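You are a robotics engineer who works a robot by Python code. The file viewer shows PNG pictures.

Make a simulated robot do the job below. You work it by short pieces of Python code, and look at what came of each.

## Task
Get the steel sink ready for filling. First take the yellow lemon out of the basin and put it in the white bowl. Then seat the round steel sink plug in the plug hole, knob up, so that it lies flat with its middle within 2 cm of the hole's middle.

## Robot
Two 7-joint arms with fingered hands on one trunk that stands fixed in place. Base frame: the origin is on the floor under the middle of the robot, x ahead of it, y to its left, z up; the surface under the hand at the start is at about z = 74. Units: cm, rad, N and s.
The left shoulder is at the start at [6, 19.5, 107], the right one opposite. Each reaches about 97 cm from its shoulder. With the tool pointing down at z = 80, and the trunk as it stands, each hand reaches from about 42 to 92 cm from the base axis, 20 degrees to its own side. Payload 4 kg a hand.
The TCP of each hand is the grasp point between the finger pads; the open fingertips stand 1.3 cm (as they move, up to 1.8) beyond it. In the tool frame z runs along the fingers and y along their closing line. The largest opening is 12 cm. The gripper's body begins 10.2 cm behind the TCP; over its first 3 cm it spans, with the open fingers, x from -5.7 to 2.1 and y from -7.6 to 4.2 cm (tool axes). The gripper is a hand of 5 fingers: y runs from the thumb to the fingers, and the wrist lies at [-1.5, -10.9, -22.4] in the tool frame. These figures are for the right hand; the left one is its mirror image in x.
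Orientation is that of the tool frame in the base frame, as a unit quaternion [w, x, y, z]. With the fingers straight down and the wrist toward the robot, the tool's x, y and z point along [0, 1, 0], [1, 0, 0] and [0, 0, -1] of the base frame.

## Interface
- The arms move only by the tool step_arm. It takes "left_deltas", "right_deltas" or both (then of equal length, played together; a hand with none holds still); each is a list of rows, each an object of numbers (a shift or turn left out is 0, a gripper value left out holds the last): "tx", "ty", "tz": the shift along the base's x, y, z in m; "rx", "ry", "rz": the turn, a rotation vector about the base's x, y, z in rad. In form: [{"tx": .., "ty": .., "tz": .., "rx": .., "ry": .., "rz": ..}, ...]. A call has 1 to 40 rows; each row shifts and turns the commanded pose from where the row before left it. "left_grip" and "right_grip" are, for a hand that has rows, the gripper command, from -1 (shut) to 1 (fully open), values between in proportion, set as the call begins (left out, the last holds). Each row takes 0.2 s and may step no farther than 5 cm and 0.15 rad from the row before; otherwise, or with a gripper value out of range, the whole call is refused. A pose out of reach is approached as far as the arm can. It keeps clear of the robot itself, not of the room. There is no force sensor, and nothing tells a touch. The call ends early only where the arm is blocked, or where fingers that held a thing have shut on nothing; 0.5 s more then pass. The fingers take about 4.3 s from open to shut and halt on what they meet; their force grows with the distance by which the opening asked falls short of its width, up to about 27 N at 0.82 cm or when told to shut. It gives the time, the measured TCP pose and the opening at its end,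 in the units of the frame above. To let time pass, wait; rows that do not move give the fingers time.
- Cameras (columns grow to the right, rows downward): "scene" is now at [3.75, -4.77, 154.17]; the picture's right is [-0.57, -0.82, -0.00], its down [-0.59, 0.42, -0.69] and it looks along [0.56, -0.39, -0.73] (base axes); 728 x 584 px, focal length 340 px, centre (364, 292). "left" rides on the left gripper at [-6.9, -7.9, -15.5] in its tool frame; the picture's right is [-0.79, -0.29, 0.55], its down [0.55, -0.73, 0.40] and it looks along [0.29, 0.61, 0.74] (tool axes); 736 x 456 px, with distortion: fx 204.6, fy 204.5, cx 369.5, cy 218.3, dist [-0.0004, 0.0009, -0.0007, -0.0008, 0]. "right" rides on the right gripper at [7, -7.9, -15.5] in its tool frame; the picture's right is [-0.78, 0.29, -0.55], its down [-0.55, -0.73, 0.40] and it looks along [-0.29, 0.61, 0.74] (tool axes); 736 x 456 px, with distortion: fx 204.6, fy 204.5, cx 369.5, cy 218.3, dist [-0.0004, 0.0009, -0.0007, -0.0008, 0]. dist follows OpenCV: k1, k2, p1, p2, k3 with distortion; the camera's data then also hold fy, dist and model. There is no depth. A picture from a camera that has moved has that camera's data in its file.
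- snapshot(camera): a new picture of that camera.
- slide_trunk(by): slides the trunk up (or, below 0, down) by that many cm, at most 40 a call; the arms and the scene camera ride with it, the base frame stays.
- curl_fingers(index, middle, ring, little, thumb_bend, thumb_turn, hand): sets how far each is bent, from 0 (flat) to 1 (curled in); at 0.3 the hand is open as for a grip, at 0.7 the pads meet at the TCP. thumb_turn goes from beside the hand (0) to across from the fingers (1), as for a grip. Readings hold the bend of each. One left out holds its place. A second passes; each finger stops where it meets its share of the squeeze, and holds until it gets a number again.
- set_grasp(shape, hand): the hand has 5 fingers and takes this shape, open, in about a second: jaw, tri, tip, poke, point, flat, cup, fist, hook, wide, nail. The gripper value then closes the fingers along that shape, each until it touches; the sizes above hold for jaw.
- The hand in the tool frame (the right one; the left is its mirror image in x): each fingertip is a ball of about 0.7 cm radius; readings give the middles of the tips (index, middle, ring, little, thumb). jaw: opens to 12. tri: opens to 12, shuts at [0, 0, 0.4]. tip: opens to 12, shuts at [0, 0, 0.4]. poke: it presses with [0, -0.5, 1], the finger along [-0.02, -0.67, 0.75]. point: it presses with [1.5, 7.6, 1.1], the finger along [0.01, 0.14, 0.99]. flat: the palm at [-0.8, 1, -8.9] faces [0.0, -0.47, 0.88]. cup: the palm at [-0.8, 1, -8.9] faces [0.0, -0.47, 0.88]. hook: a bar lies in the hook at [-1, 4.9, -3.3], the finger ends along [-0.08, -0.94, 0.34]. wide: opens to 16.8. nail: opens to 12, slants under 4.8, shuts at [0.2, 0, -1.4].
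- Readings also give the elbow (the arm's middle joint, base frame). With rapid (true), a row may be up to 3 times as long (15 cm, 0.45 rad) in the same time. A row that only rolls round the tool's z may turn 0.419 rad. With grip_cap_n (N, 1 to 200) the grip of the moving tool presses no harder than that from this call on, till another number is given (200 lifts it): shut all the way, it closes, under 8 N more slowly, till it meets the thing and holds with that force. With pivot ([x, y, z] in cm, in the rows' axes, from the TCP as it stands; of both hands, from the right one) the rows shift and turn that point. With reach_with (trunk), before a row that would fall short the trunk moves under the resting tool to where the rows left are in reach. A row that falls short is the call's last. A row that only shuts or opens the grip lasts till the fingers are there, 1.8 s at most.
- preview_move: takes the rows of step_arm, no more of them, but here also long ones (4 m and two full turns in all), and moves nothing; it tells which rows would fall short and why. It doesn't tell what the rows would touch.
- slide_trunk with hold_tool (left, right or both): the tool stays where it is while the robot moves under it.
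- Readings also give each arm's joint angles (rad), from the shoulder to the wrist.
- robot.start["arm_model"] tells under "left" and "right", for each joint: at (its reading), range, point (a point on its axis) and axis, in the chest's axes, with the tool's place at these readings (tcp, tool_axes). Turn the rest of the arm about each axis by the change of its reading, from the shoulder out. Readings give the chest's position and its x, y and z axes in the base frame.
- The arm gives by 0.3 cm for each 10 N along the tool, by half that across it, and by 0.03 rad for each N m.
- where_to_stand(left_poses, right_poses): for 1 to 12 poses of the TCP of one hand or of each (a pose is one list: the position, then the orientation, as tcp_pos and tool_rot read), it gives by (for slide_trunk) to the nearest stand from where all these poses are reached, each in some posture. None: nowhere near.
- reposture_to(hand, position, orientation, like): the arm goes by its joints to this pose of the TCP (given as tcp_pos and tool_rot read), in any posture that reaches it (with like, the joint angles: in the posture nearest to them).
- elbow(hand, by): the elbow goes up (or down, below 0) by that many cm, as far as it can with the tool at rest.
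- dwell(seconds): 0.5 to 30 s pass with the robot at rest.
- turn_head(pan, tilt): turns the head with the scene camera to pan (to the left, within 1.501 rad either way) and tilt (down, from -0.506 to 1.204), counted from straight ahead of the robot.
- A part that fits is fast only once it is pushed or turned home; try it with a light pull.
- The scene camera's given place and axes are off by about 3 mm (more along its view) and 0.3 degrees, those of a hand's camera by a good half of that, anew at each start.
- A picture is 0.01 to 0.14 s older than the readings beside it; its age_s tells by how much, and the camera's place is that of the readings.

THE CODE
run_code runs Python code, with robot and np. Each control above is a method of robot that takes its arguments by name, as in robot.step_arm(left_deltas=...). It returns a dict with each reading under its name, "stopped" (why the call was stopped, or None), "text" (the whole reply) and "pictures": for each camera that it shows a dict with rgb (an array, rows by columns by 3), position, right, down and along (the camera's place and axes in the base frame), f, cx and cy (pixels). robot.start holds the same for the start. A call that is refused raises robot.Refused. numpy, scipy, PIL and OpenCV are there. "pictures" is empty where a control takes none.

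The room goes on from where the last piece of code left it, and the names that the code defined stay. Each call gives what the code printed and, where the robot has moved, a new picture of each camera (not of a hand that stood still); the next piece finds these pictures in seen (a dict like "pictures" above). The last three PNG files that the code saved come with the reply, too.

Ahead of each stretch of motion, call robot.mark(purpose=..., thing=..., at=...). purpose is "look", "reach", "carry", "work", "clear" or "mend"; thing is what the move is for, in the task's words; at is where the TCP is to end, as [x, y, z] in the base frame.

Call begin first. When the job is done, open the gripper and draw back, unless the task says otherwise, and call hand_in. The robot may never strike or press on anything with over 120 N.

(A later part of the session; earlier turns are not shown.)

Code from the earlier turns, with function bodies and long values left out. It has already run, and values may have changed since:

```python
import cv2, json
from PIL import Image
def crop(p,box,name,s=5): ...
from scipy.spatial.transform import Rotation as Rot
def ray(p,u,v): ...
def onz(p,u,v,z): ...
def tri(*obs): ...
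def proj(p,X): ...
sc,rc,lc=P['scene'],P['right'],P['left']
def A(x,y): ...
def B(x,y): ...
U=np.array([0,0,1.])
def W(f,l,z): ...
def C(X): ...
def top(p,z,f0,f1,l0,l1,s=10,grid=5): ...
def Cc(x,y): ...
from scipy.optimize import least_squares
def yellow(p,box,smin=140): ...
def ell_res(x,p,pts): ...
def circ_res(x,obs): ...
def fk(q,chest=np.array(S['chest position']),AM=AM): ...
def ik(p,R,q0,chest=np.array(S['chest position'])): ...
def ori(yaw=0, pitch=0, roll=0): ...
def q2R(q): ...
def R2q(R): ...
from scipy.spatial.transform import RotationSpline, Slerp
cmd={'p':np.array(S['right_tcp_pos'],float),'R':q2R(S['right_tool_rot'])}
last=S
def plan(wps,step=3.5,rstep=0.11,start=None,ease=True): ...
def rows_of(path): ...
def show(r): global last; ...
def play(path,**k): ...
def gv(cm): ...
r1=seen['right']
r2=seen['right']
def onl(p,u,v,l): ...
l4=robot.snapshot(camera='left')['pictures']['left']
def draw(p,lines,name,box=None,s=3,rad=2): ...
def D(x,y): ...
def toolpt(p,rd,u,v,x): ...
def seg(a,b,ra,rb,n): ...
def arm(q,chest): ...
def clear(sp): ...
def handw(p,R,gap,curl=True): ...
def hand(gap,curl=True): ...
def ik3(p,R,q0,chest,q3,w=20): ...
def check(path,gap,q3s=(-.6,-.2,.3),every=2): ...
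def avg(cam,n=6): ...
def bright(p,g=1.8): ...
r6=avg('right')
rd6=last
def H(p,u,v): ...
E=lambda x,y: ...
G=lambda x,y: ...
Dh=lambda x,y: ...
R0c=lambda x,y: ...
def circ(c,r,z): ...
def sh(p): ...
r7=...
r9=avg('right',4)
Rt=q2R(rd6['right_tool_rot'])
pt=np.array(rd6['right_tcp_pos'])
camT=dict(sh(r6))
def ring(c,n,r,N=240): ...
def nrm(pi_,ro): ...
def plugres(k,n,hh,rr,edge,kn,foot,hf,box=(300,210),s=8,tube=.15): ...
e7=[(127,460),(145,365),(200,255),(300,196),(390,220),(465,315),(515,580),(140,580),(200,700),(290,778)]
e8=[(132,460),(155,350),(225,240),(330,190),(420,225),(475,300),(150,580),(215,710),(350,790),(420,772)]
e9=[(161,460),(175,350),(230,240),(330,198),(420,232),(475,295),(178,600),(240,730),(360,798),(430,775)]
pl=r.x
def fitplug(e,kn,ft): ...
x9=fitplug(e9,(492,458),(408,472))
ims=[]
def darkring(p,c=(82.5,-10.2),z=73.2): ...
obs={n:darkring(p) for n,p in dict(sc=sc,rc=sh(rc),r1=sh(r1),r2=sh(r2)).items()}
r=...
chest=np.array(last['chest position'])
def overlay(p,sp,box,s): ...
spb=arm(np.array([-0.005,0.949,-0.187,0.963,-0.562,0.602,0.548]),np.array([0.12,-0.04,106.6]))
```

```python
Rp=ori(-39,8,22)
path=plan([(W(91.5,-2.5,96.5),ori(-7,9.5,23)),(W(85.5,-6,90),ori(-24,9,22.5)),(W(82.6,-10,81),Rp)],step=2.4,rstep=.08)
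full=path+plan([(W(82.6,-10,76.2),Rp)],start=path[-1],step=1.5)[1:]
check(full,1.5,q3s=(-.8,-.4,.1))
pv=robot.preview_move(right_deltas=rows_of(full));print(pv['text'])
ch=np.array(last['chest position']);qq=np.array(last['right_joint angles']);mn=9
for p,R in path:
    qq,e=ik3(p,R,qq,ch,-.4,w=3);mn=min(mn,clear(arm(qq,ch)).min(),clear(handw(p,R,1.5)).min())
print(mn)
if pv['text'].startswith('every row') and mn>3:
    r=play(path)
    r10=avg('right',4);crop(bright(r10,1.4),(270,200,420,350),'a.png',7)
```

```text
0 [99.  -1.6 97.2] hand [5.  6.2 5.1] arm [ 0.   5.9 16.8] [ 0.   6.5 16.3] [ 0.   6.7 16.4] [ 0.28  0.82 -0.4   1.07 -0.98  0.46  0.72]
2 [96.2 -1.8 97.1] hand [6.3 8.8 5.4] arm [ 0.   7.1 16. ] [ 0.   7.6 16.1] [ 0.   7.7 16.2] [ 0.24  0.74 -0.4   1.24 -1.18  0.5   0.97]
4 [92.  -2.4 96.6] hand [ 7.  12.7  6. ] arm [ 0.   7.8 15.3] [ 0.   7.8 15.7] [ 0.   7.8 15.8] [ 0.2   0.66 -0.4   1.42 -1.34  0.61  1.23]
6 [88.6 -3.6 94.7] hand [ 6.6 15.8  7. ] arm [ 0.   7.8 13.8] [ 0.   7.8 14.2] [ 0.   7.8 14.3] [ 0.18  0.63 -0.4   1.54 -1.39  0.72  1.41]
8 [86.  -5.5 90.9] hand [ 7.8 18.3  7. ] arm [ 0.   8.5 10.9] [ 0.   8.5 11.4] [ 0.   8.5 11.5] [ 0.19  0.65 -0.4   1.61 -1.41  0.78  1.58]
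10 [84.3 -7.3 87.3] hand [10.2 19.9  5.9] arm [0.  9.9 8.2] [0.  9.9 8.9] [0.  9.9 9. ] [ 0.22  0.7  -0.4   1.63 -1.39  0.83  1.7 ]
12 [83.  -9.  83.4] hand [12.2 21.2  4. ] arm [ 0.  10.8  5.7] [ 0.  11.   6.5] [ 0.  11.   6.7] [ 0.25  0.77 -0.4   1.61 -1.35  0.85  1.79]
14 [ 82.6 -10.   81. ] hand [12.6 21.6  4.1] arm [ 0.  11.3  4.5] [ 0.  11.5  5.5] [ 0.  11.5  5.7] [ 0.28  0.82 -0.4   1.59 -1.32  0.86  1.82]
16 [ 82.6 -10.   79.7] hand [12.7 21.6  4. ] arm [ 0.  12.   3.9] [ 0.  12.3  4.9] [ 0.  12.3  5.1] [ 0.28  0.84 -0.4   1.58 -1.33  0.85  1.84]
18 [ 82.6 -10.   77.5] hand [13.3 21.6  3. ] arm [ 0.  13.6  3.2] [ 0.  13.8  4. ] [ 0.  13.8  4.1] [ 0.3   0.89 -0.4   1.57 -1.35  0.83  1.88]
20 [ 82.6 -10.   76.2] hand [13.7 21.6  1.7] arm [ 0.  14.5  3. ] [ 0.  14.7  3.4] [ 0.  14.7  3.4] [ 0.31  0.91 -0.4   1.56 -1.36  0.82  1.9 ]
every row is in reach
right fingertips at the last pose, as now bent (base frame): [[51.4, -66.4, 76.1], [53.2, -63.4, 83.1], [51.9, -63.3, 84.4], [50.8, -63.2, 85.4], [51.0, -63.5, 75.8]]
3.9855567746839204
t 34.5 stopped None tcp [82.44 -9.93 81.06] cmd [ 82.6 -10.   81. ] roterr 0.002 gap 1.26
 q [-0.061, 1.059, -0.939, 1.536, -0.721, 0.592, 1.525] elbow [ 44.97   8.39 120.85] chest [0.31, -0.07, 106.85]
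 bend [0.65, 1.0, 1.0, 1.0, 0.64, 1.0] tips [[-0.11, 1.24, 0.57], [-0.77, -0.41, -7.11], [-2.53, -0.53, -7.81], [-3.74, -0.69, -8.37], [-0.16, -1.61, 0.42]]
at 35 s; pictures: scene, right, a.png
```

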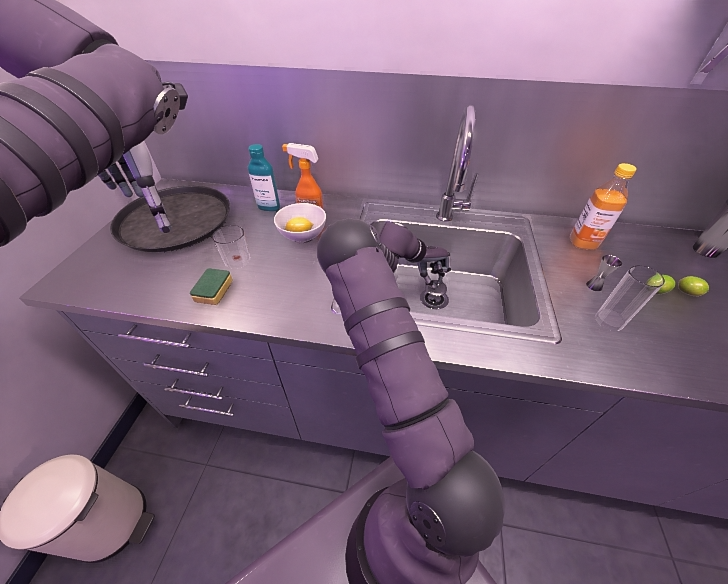

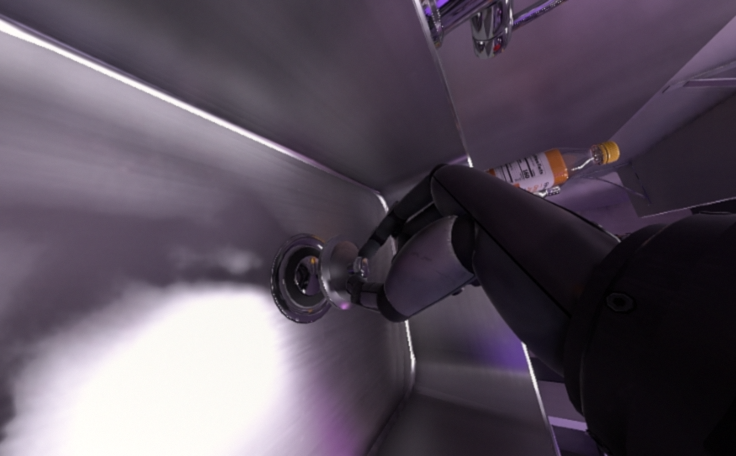

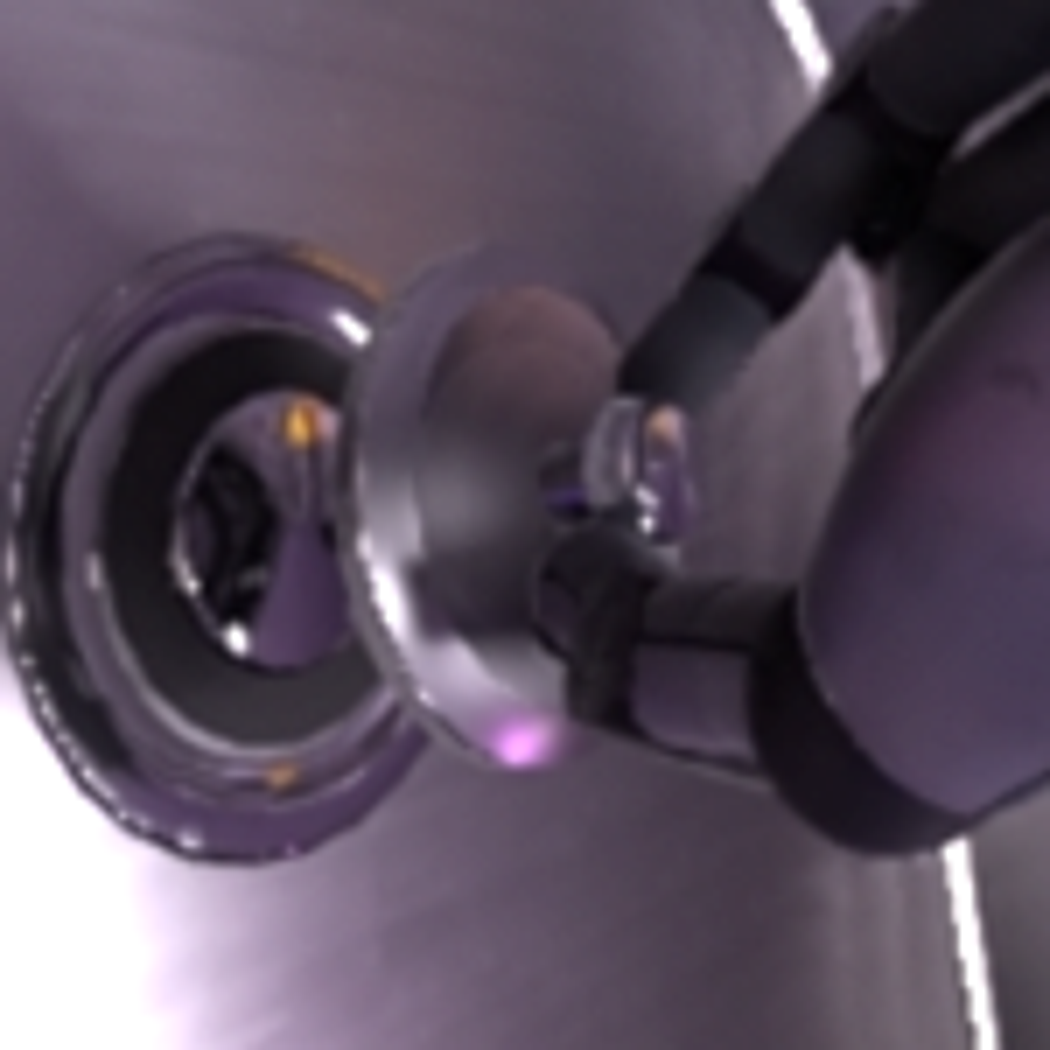

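```python
s10=sh(r10)
inner10=[(s10,270+x/7,200+y/7) for x,y in [(170,540),(190,460),(235,410),(285,392),(330,403),(188,605),(235,655),(290,668),(340,652)]]
outer10=[(s10,270+x/7,200+y/7) for x,y in [(5,600),(25,430),(110,290),(235,233),(320,245),(375,285),(45,745),(130,835),(240,866),(340,835),(415,765)]]
inner1=[(sh(r1),160+x/8,175+y/8) for x,y in [(371,390),(420,298),(550,255),(670,295),(721,395),(670,490),(550,526),(425,490)]]
outer1=[(sh(r1),160+x/8,175+y/8) for x,y in [(112,410),(230,205),(510,112),(790,195),(905,410),(790,625),(510,714),(230,625)]]
r=least_squares(circ_res,[82.5,-10.2,73.2,2.1],args=(inner10+inner1,));print('inner',r.x,r.fun.std())
r=least_squares(circ_res,[82.5,-10.2,73.2,4.6],args=(outer10+outer1,));print('outer',r.x,r.fun.std())
Image.fromarray(np.hstack([top(p,73.6,75,90,-18,-3,s=25,grid=2.5) for p in (sc,sh(r1),sh(r2),bright(s10))])).save('a.png')
crop(seen['scene'],(370,210,480,330),'b.png',8)
ch=np.array(last['chest position']);qq=np.array(last['right_joint angles']);print(clear(arm(qq,ch)))
for yaw in (-39,-34,-30):
  for q3 in (-1.2,-.95,-.6):
    q2,e=ik3(W(82.4,-10,76.2),ori(yaw,8,22),qq,ch,q3);print(yaw,q2,clear(arm(q2,ch)))
```

```text
inner [ 82.18 -10.28  73.96   2.08] 0.0413924093730702
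outer [ 82.18 -10.32  73.81   4.62] 0.03832376895389079
[11.04 26.98  3.89]
-39 [-0.09  1.4  -1.2   1.37 -0.06  0.53  1.15] [14.05 26.95 -0.21]
-39 [-0.02  1.19 -0.95  1.49 -0.67  0.53  1.56] [14.33 26.95  2.11]
-39 [ 0.17  0.97 -0.6   1.55 -1.19  0.71  1.85] [14.69 26.94  3.13]
-34 [-0.11  1.39 -1.2   1.44 -0.08  0.42  1.11] [14.03 27.64  0.41]
-34 [-0.03  1.15 -0.95  1.58 -0.85  0.44  1.66] [14.43 27.64  1.93]
-34 [ 0.18  0.93 -0.6   1.63 -1.34  0.65  1.92] [14.77 27.64  2.27]
-30 [-0.13  1.38 -1.2   1.49 -0.11  0.33  1.09] [14.02 28.17  0.9 ]
-30 [-0.03  1.11 -0.95  1.65 -1.06  0.37  1.8 ] [14.59 28.17  1.26]
-30 [ 0.19  0.9  -0.6   1.68 -1.48  0.61  1.98] [14.86 28.17  1.67]
at 35 s; pictures: a.png, b.png
```

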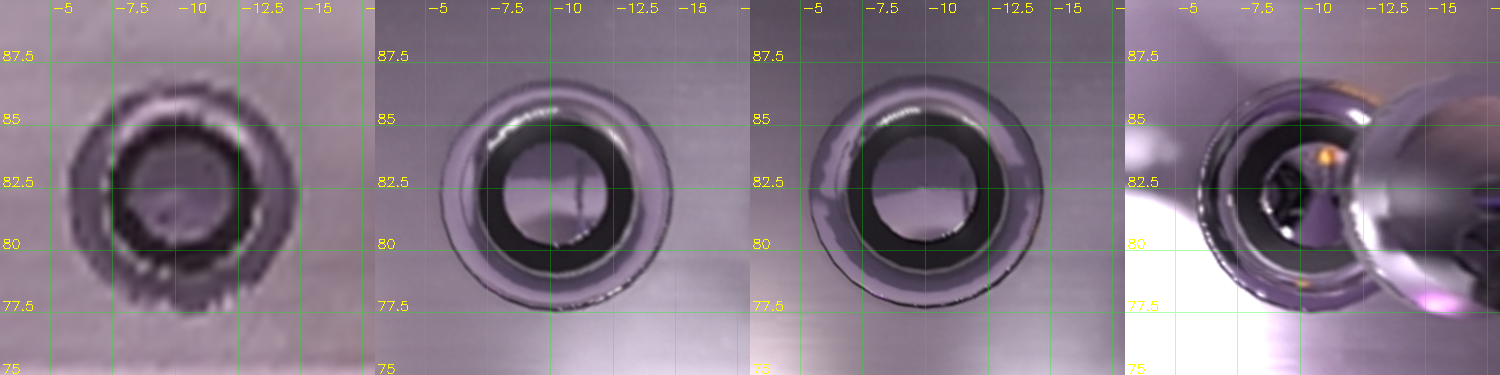

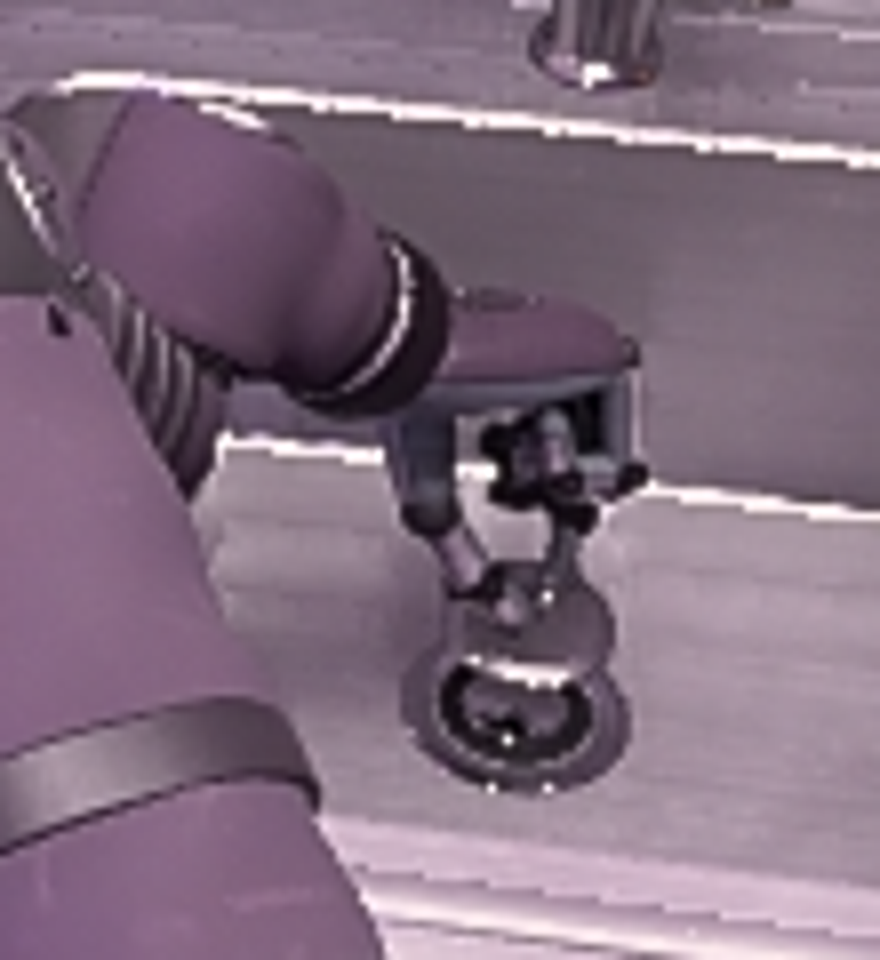

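```python
Rp=ori(-38,8,20);bias=W(.17,-.05,-.12)
base=x9[:3]-2.35*nrm(9.5,24)
pp=W(82.2,-10.3,73.9)-Rp@base
print(C(pp),[clear(arm(ik3(pp,Rp,qq,ch,a)[0],ch))[2].round(1) for a in (-1.15,-1.05,-.95)])
p0=cmd['p'];fr=[0,.15,.4,.62,.78,.88,.95,1];sl=Slerp([0,1],Rot.from_matrix([cmd['R'],Rp]))
d=pp+bias-p0
path=[(p0+np.r_[d[:2]*min(1,t/.78),d[2]*t],sl(min(1,t/.78)).as_matrix()) for t in fr]
r=play(path)
print(clear(arm(np.array(last['right_joint angles']),np.array(last['chest position']))))
r11=avg('right',4)
dc=(82.2,-10.3)
draw(sh(bright(r11)),[(circ(dc,4.62,73.8),(0,255,0)),(circ(dc,3.45,74.3),(255,255,0))],'a.png',(280,205,410,345),7,1)
crop(seen['scene'],(390,240,480,330),'b.png',9)
```

```text
[ 82.3  -10.18  76.47] [np.float64(1.1), np.float64(2.2), np.float64(2.5)]
t 36.4 stopped None tcp [ 82.15 -10.12  76.41] cmd [ 82.47 -10.23  76.35] roterr 0.003 gap 1.26
 q [-0.045, 1.159, -0.969, 1.555, -0.717, 0.468, 1.614] elbow [ 45.2    9.59 117.82] chest [0.31, -0.07, 106.84]
 bend [0.65, 1.0, 1.0, 1.0, 0.64, 1.0] tips [[-0.11, 1.24, 0.57], [-0.83, -0.41, -7.1], [-2.53, -0.53, -7.81], [-3.74, -0.69, -8.37], [-0.16, -1.61, 0.42]]
[13.62 27.62  2.6 ]
at 36 s; pictures: scene, right, a.png, b.png
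```

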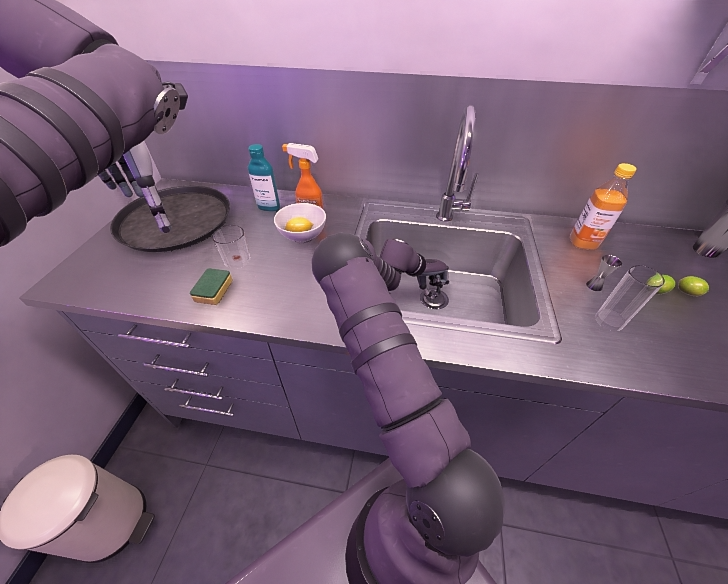

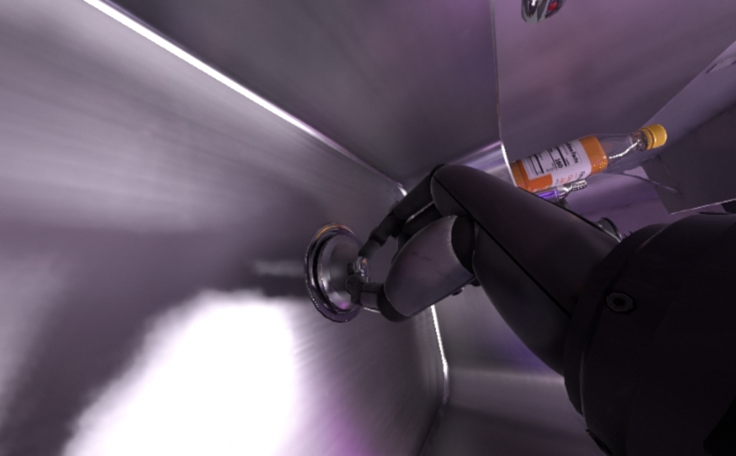

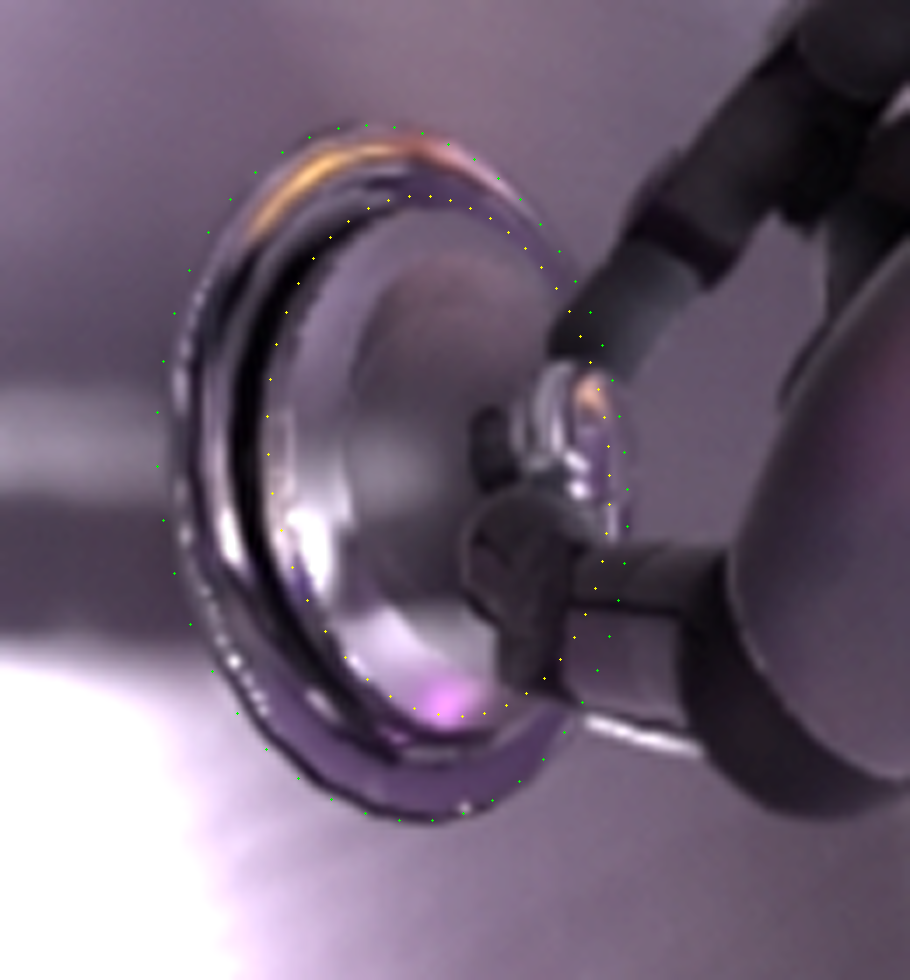

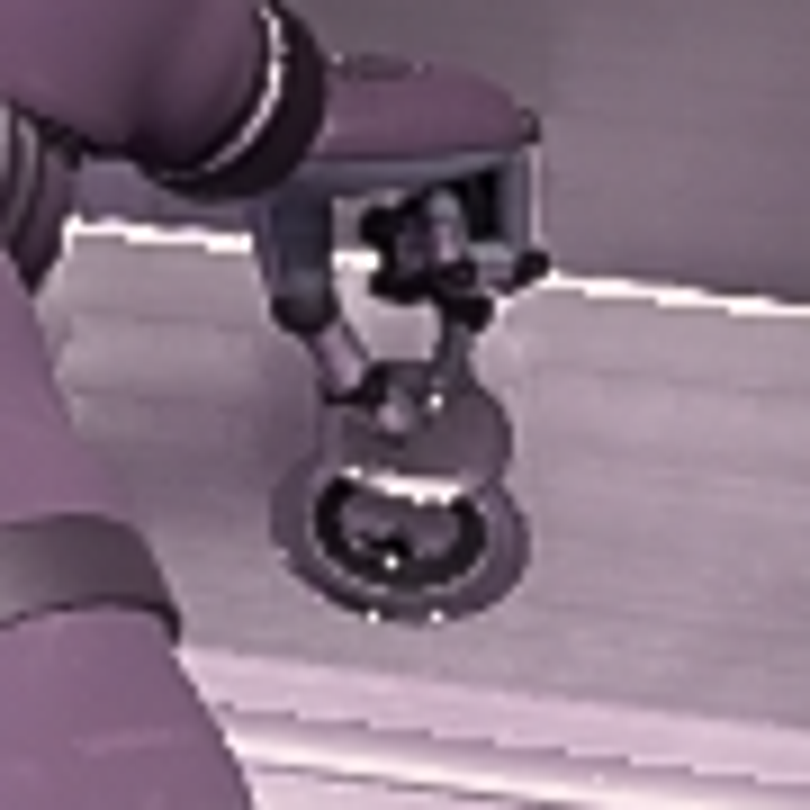

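```python
robot.mark(purpose='work',thing='round steel sink plug',at=W(82.2,-10.15,76.0).tolist())
p0=cmd['p'];r=play([(p0+W(.05,-.05,-.42)*t,Rp) for t in (0,.5,1)])
r12=avg('right',4)
Image.fromarray(np.hstack([draw(sh(bright(p)),[(circ(dc,4.62,73.8),(0,255,0))],None,(290,210,390,335),7,1) for p in (r11,r12)])).save('a.png')
crop(avg('scene',3),(390,240,480,330),'b.png',9)
```

```text
t 37.0 stopped None tcp [ 82.22 -10.06  76.22] cmd [ 82.52 -10.28  75.93] roterr 0.003 gap 1.32
 q [-0.044, 1.166, -0.969, 1.552, -0.716, 0.466, 1.618] elbow [ 45.62   9.73 117.53] chest [0.29, -0.04, 106.85]
 bend [0.65, 1.0, 1.0, 1.0, 0.64, 1.0] tips [[-0.11, 1.24, 0.57], [-0.83, -0.41, -7.1], [-2.53, -0.53, -7.81], [-3.74, -0.69, -8.37], [-0.16, -1.61, 0.42]]
at 37 s; pictures: scene, a.png, b.png
```

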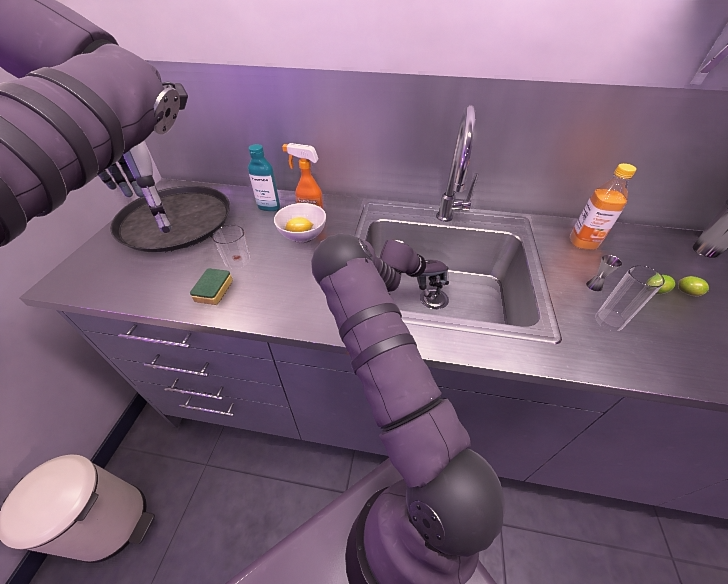

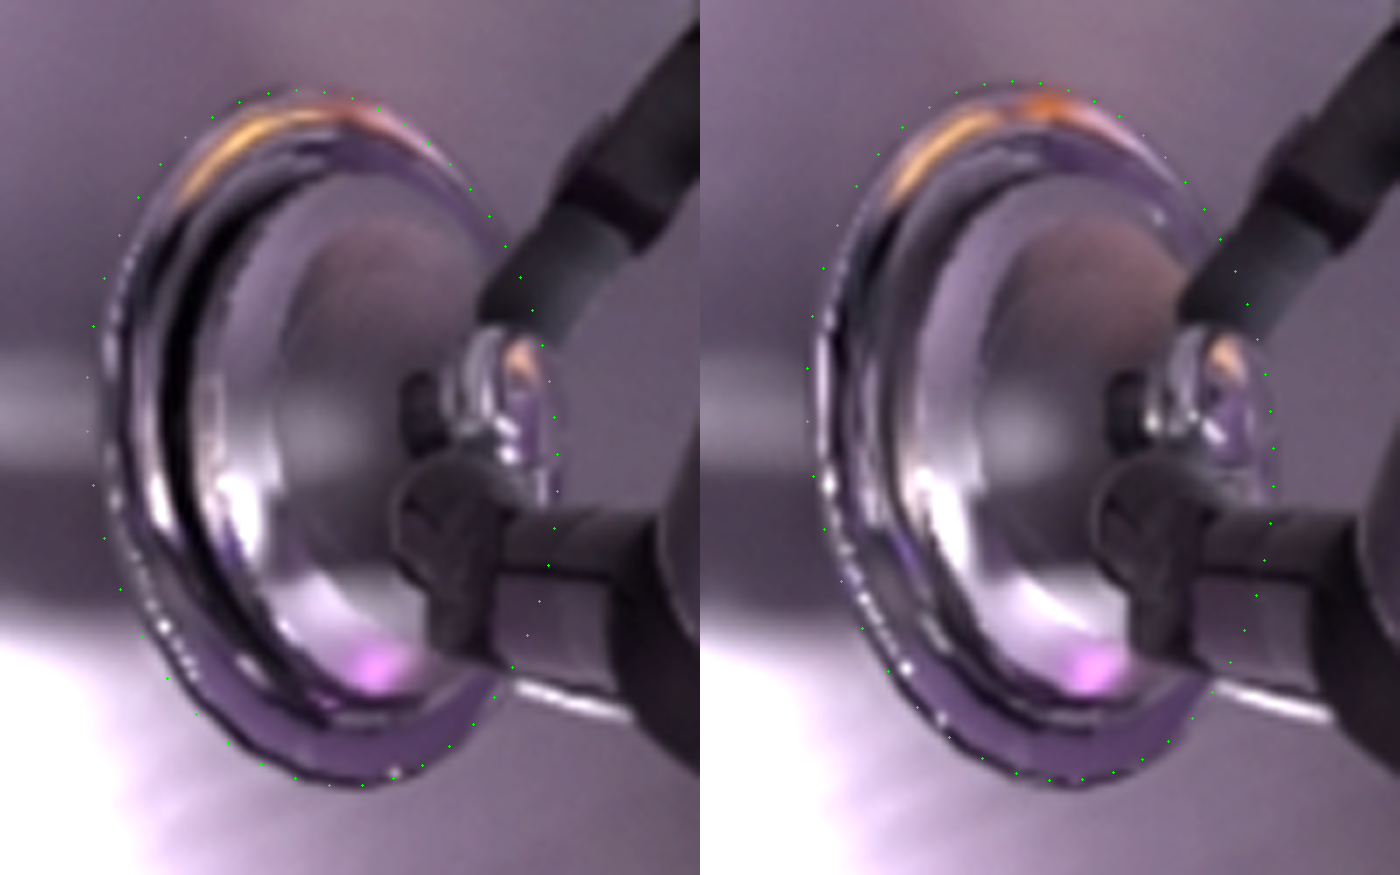

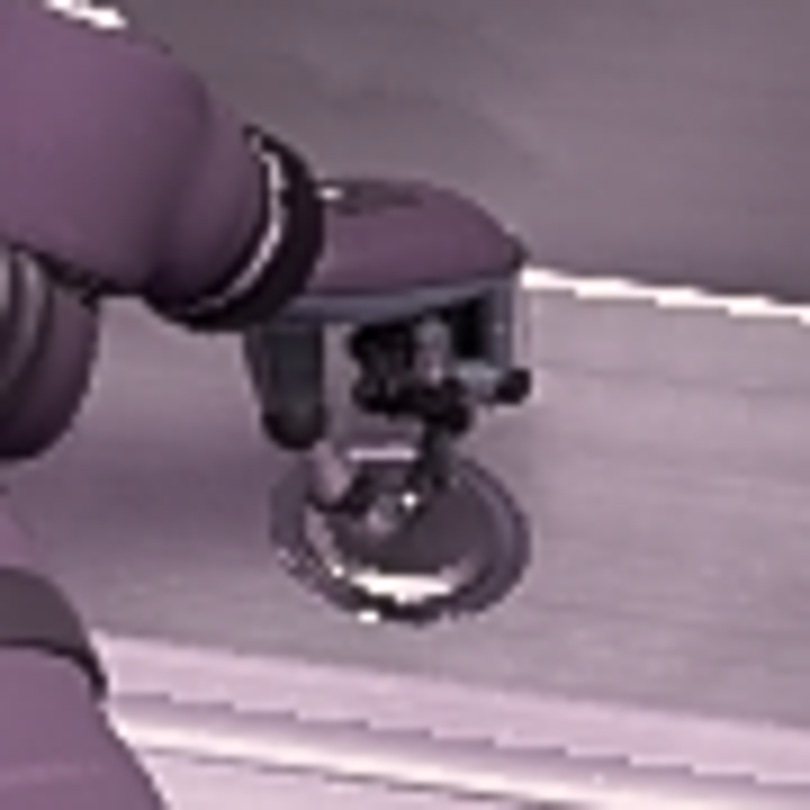

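```python
p0=cmd['p']
path=plan([(p0+W(-.1,.3,3),Rp),(W(79,-8.5,88),ori(-31,6,15)),(W(72.5,-8,98),ori(-18,3,7)),(W(67,-8,106),ori(-5,0,0))],step=3.2)
ch=np.array(last['chest position']);qq=np.array(last['right_joint angles']);mn=[]
for i,(p,R) in enumerate(path):
    qq,e=ik3(p,R,qq,ch,-.95,w=3);mn.append([clear(arm(qq,ch)).min(),clear(handw(p,R,min(12,4.5+.56*i))).min()])
mn=np.array(mn);print(mn.T)
pv=robot.preview_move(right_deltas=rows_of(path));print(pv['text'])
if pv['text'].startswith('every row') and mn[:,0].min()>2 and mn[:,1].min()>1:
    robot.mark(purpose='clear',thing='round steel sink plug',at=W(67,-8,106).tolist())
    r=play([(p0,Rp)]*2,right_grip=gv(4.2))
    if r['right_finger_gap']>3.3:
        r=play(path,right_grip=1)
        sF=avg('scene',4);crop(sF,(390,255,480,330),'a.png',9)
        rF=avg('right',4)
```

```text
[[ 2.3   3.    3.76  5.38  6.74  9.01  8.58  8.81  9.83 11.31 12.77 14.25 15.48 16.11]
 [ 1.27  2.32  4.27  4.7   6.6   9.26  8.54  7.19  6.26  6.02  6.31  6.44  6.75  7.02]]
every row is in reach
right fingertips at the last pose, as now bent (base frame): [[42.6, -53.7, 105.7], [40.9, -52.8, 113.3], [39.6, -53.8, 114.0], [38.5, -54.6, 114.6], [40.7, -51.4, 105.8]]
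t 40.6 stopped None tcp [ 82.17 -10.12  76.36] cmd [ 82.52 -10.28  75.93] roterr 0.007 gap 4.4
 q [-0.04, 1.159, -0.963, 1.55, -0.716, 0.469, 1.609] elbow [ 45.63   9.64 117.76] chest [0.27, -0.02, 106.85]
 bend [0.56, 0.93, 0.95, 0.96, 0.53, 1.0] tips [[-0.08, 2.83, 0.4], [-0.76, -0.68, -5.65], [-2.39, -0.96, -6.58], [-3.76, -1.06, -7.27], [0.13, -2.89, 0.25]]
t 43.7 stopped None tcp [ 66.86  -7.68 106.22] cmd [ 67.  -8. 106.] roterr 0.004 gap 11.81
 q [-1.607, 0.333, -2.189, 2.145, -0.49, 0.412, 0.677] elbow [ 21.8   -9.59 142.21] chest [0.27, -0.15, 107.01]
 bend [0.3, 0.93, 0.95, 0.96, 0.27, 0.97] tips [[-0.02, 6.74, 0.51], [-0.76, -0.68, -5.65], [-2.39, -0.96, -6.58], [-3.76, -1.06, -7.27], [-0.03, -6.72, 0.17]]
at 44 s; pictures: scene, right, a.png
```

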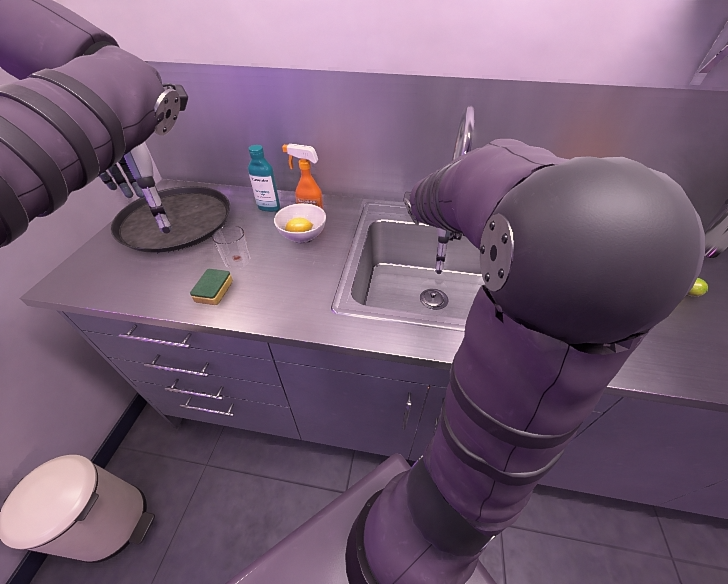

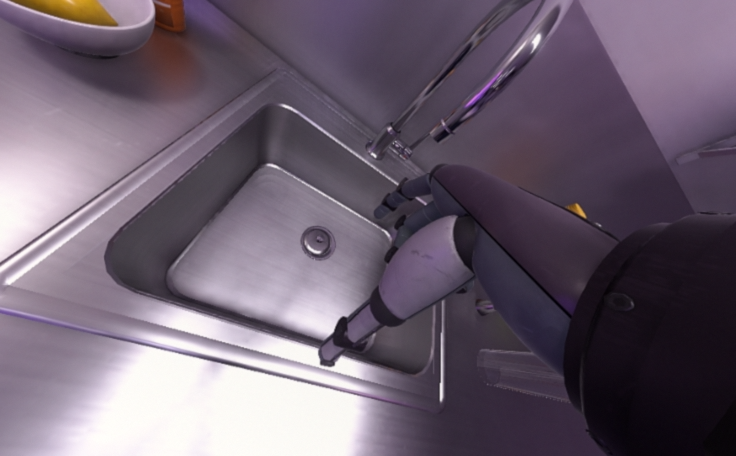

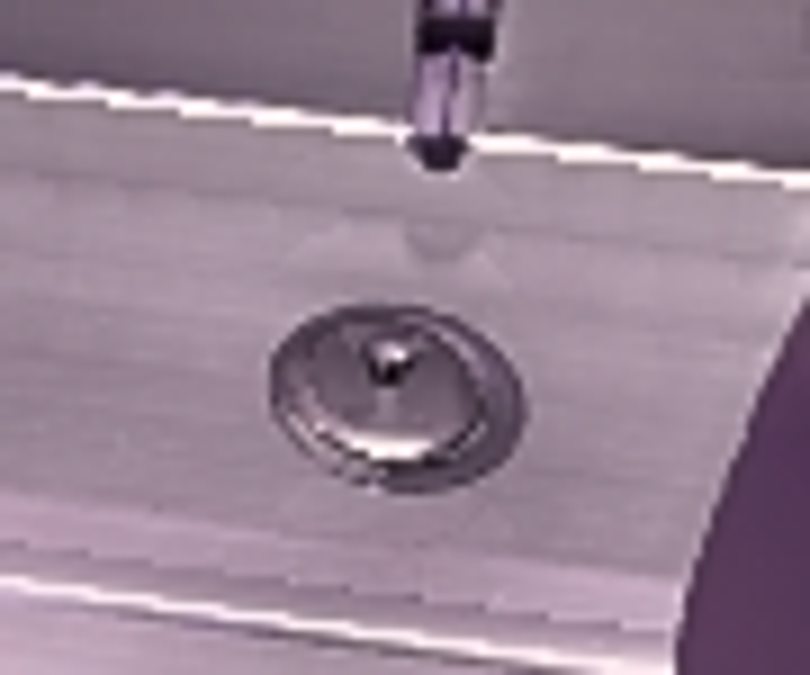

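```python
Image.fromarray(np.hstack([top(p,74.0,75,90,-18,-3,s=30,grid=2.5) for p in (sc,sF,sh(rF))])).save('a.png')
crop(rF,(290,215,345,270),'b.png',14)
print('knob',C(onz(sF,390+392/9,255+348/9,76.3)),'disc',C(onz(sF,390+388/9,255+388/9,74.3)),'ring',C(onz(sF,390+398/9,255+398/9,73.8)))
Image.fromarray(np.vstack([sc['rgb'][100:330,100:500],sF['rgb'][100:330,100:500]])).resize((1000,1150),Image.BICUBIC).save('c.png')
```

```text
knob [81.77 -9.7  76.3 ] disc [81.73 -9.85 74.3 ] ring [ 81.78 -10.27  73.8 ]
at 44 s; pictures: a.png, b.png, c.png
```

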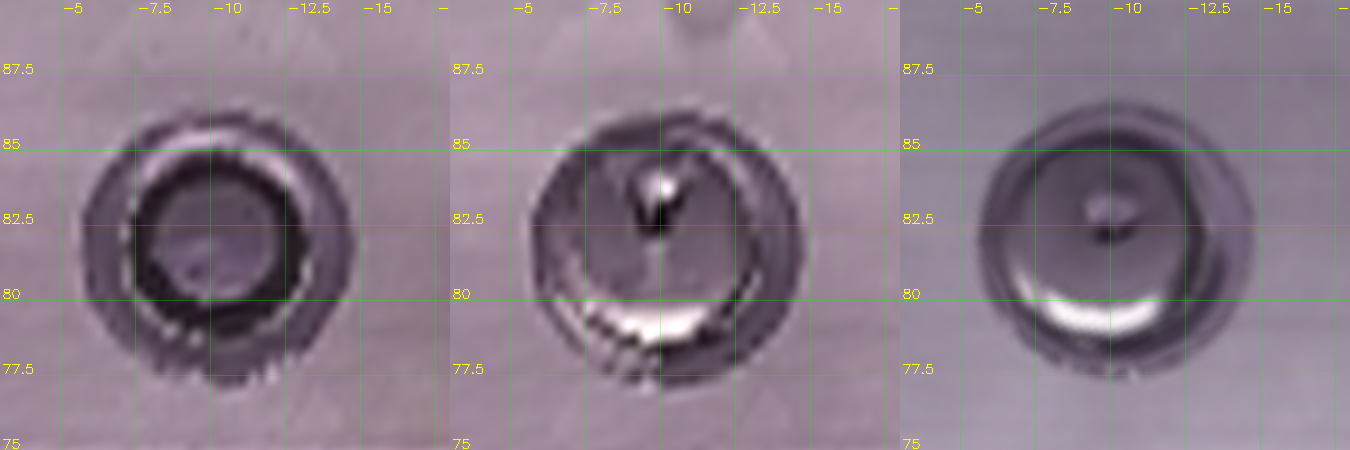

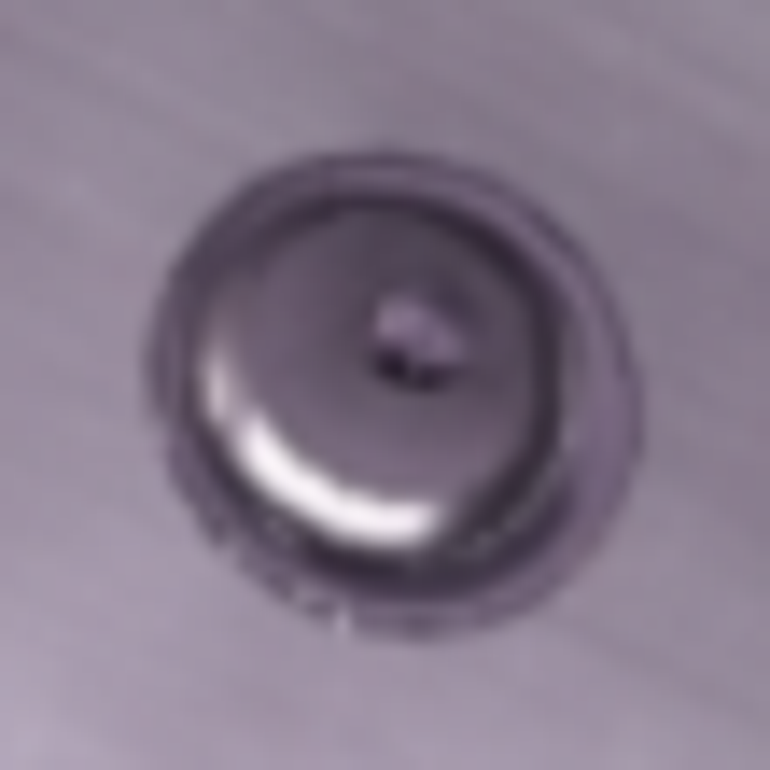

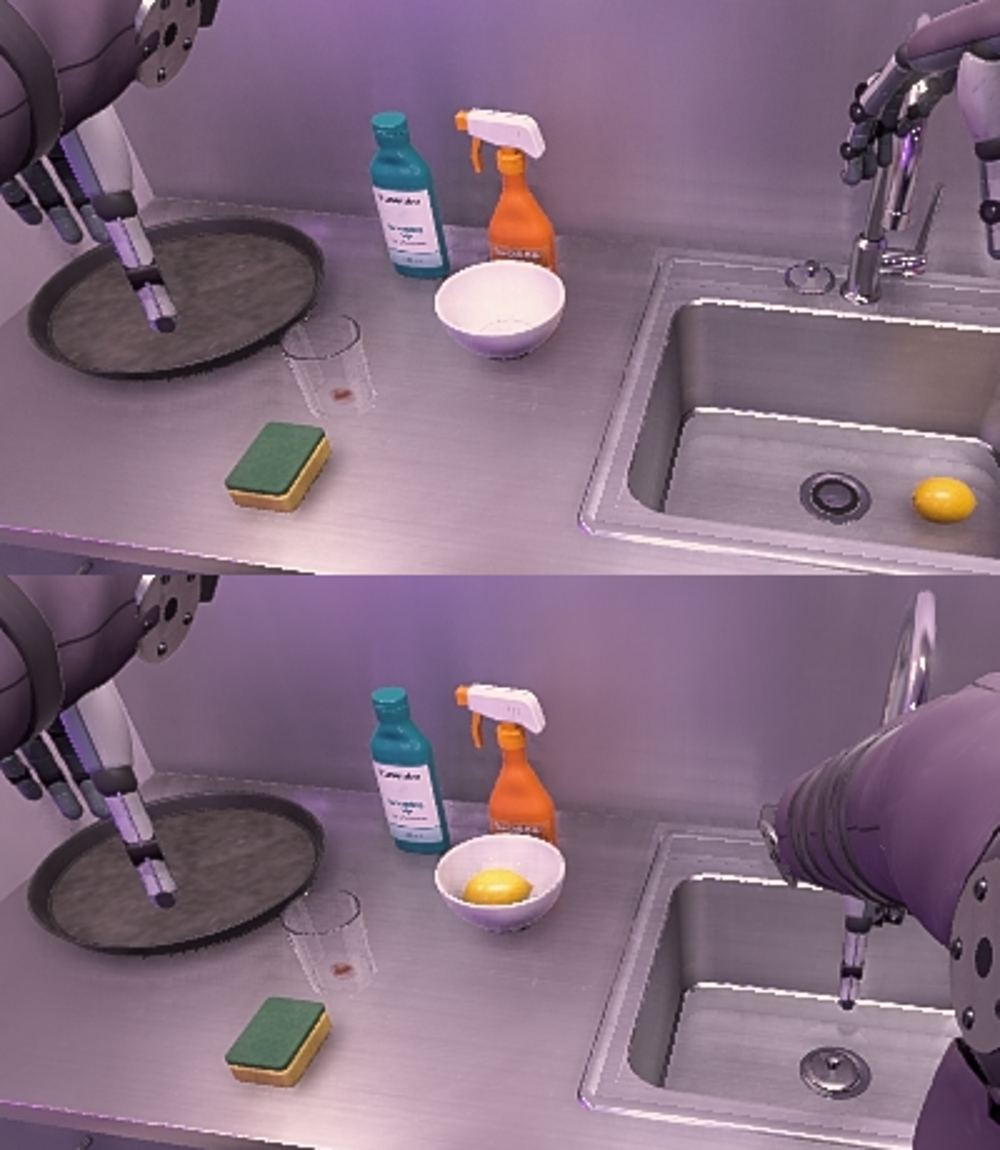

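Request:
hand_in()

```text
Handed in.
```

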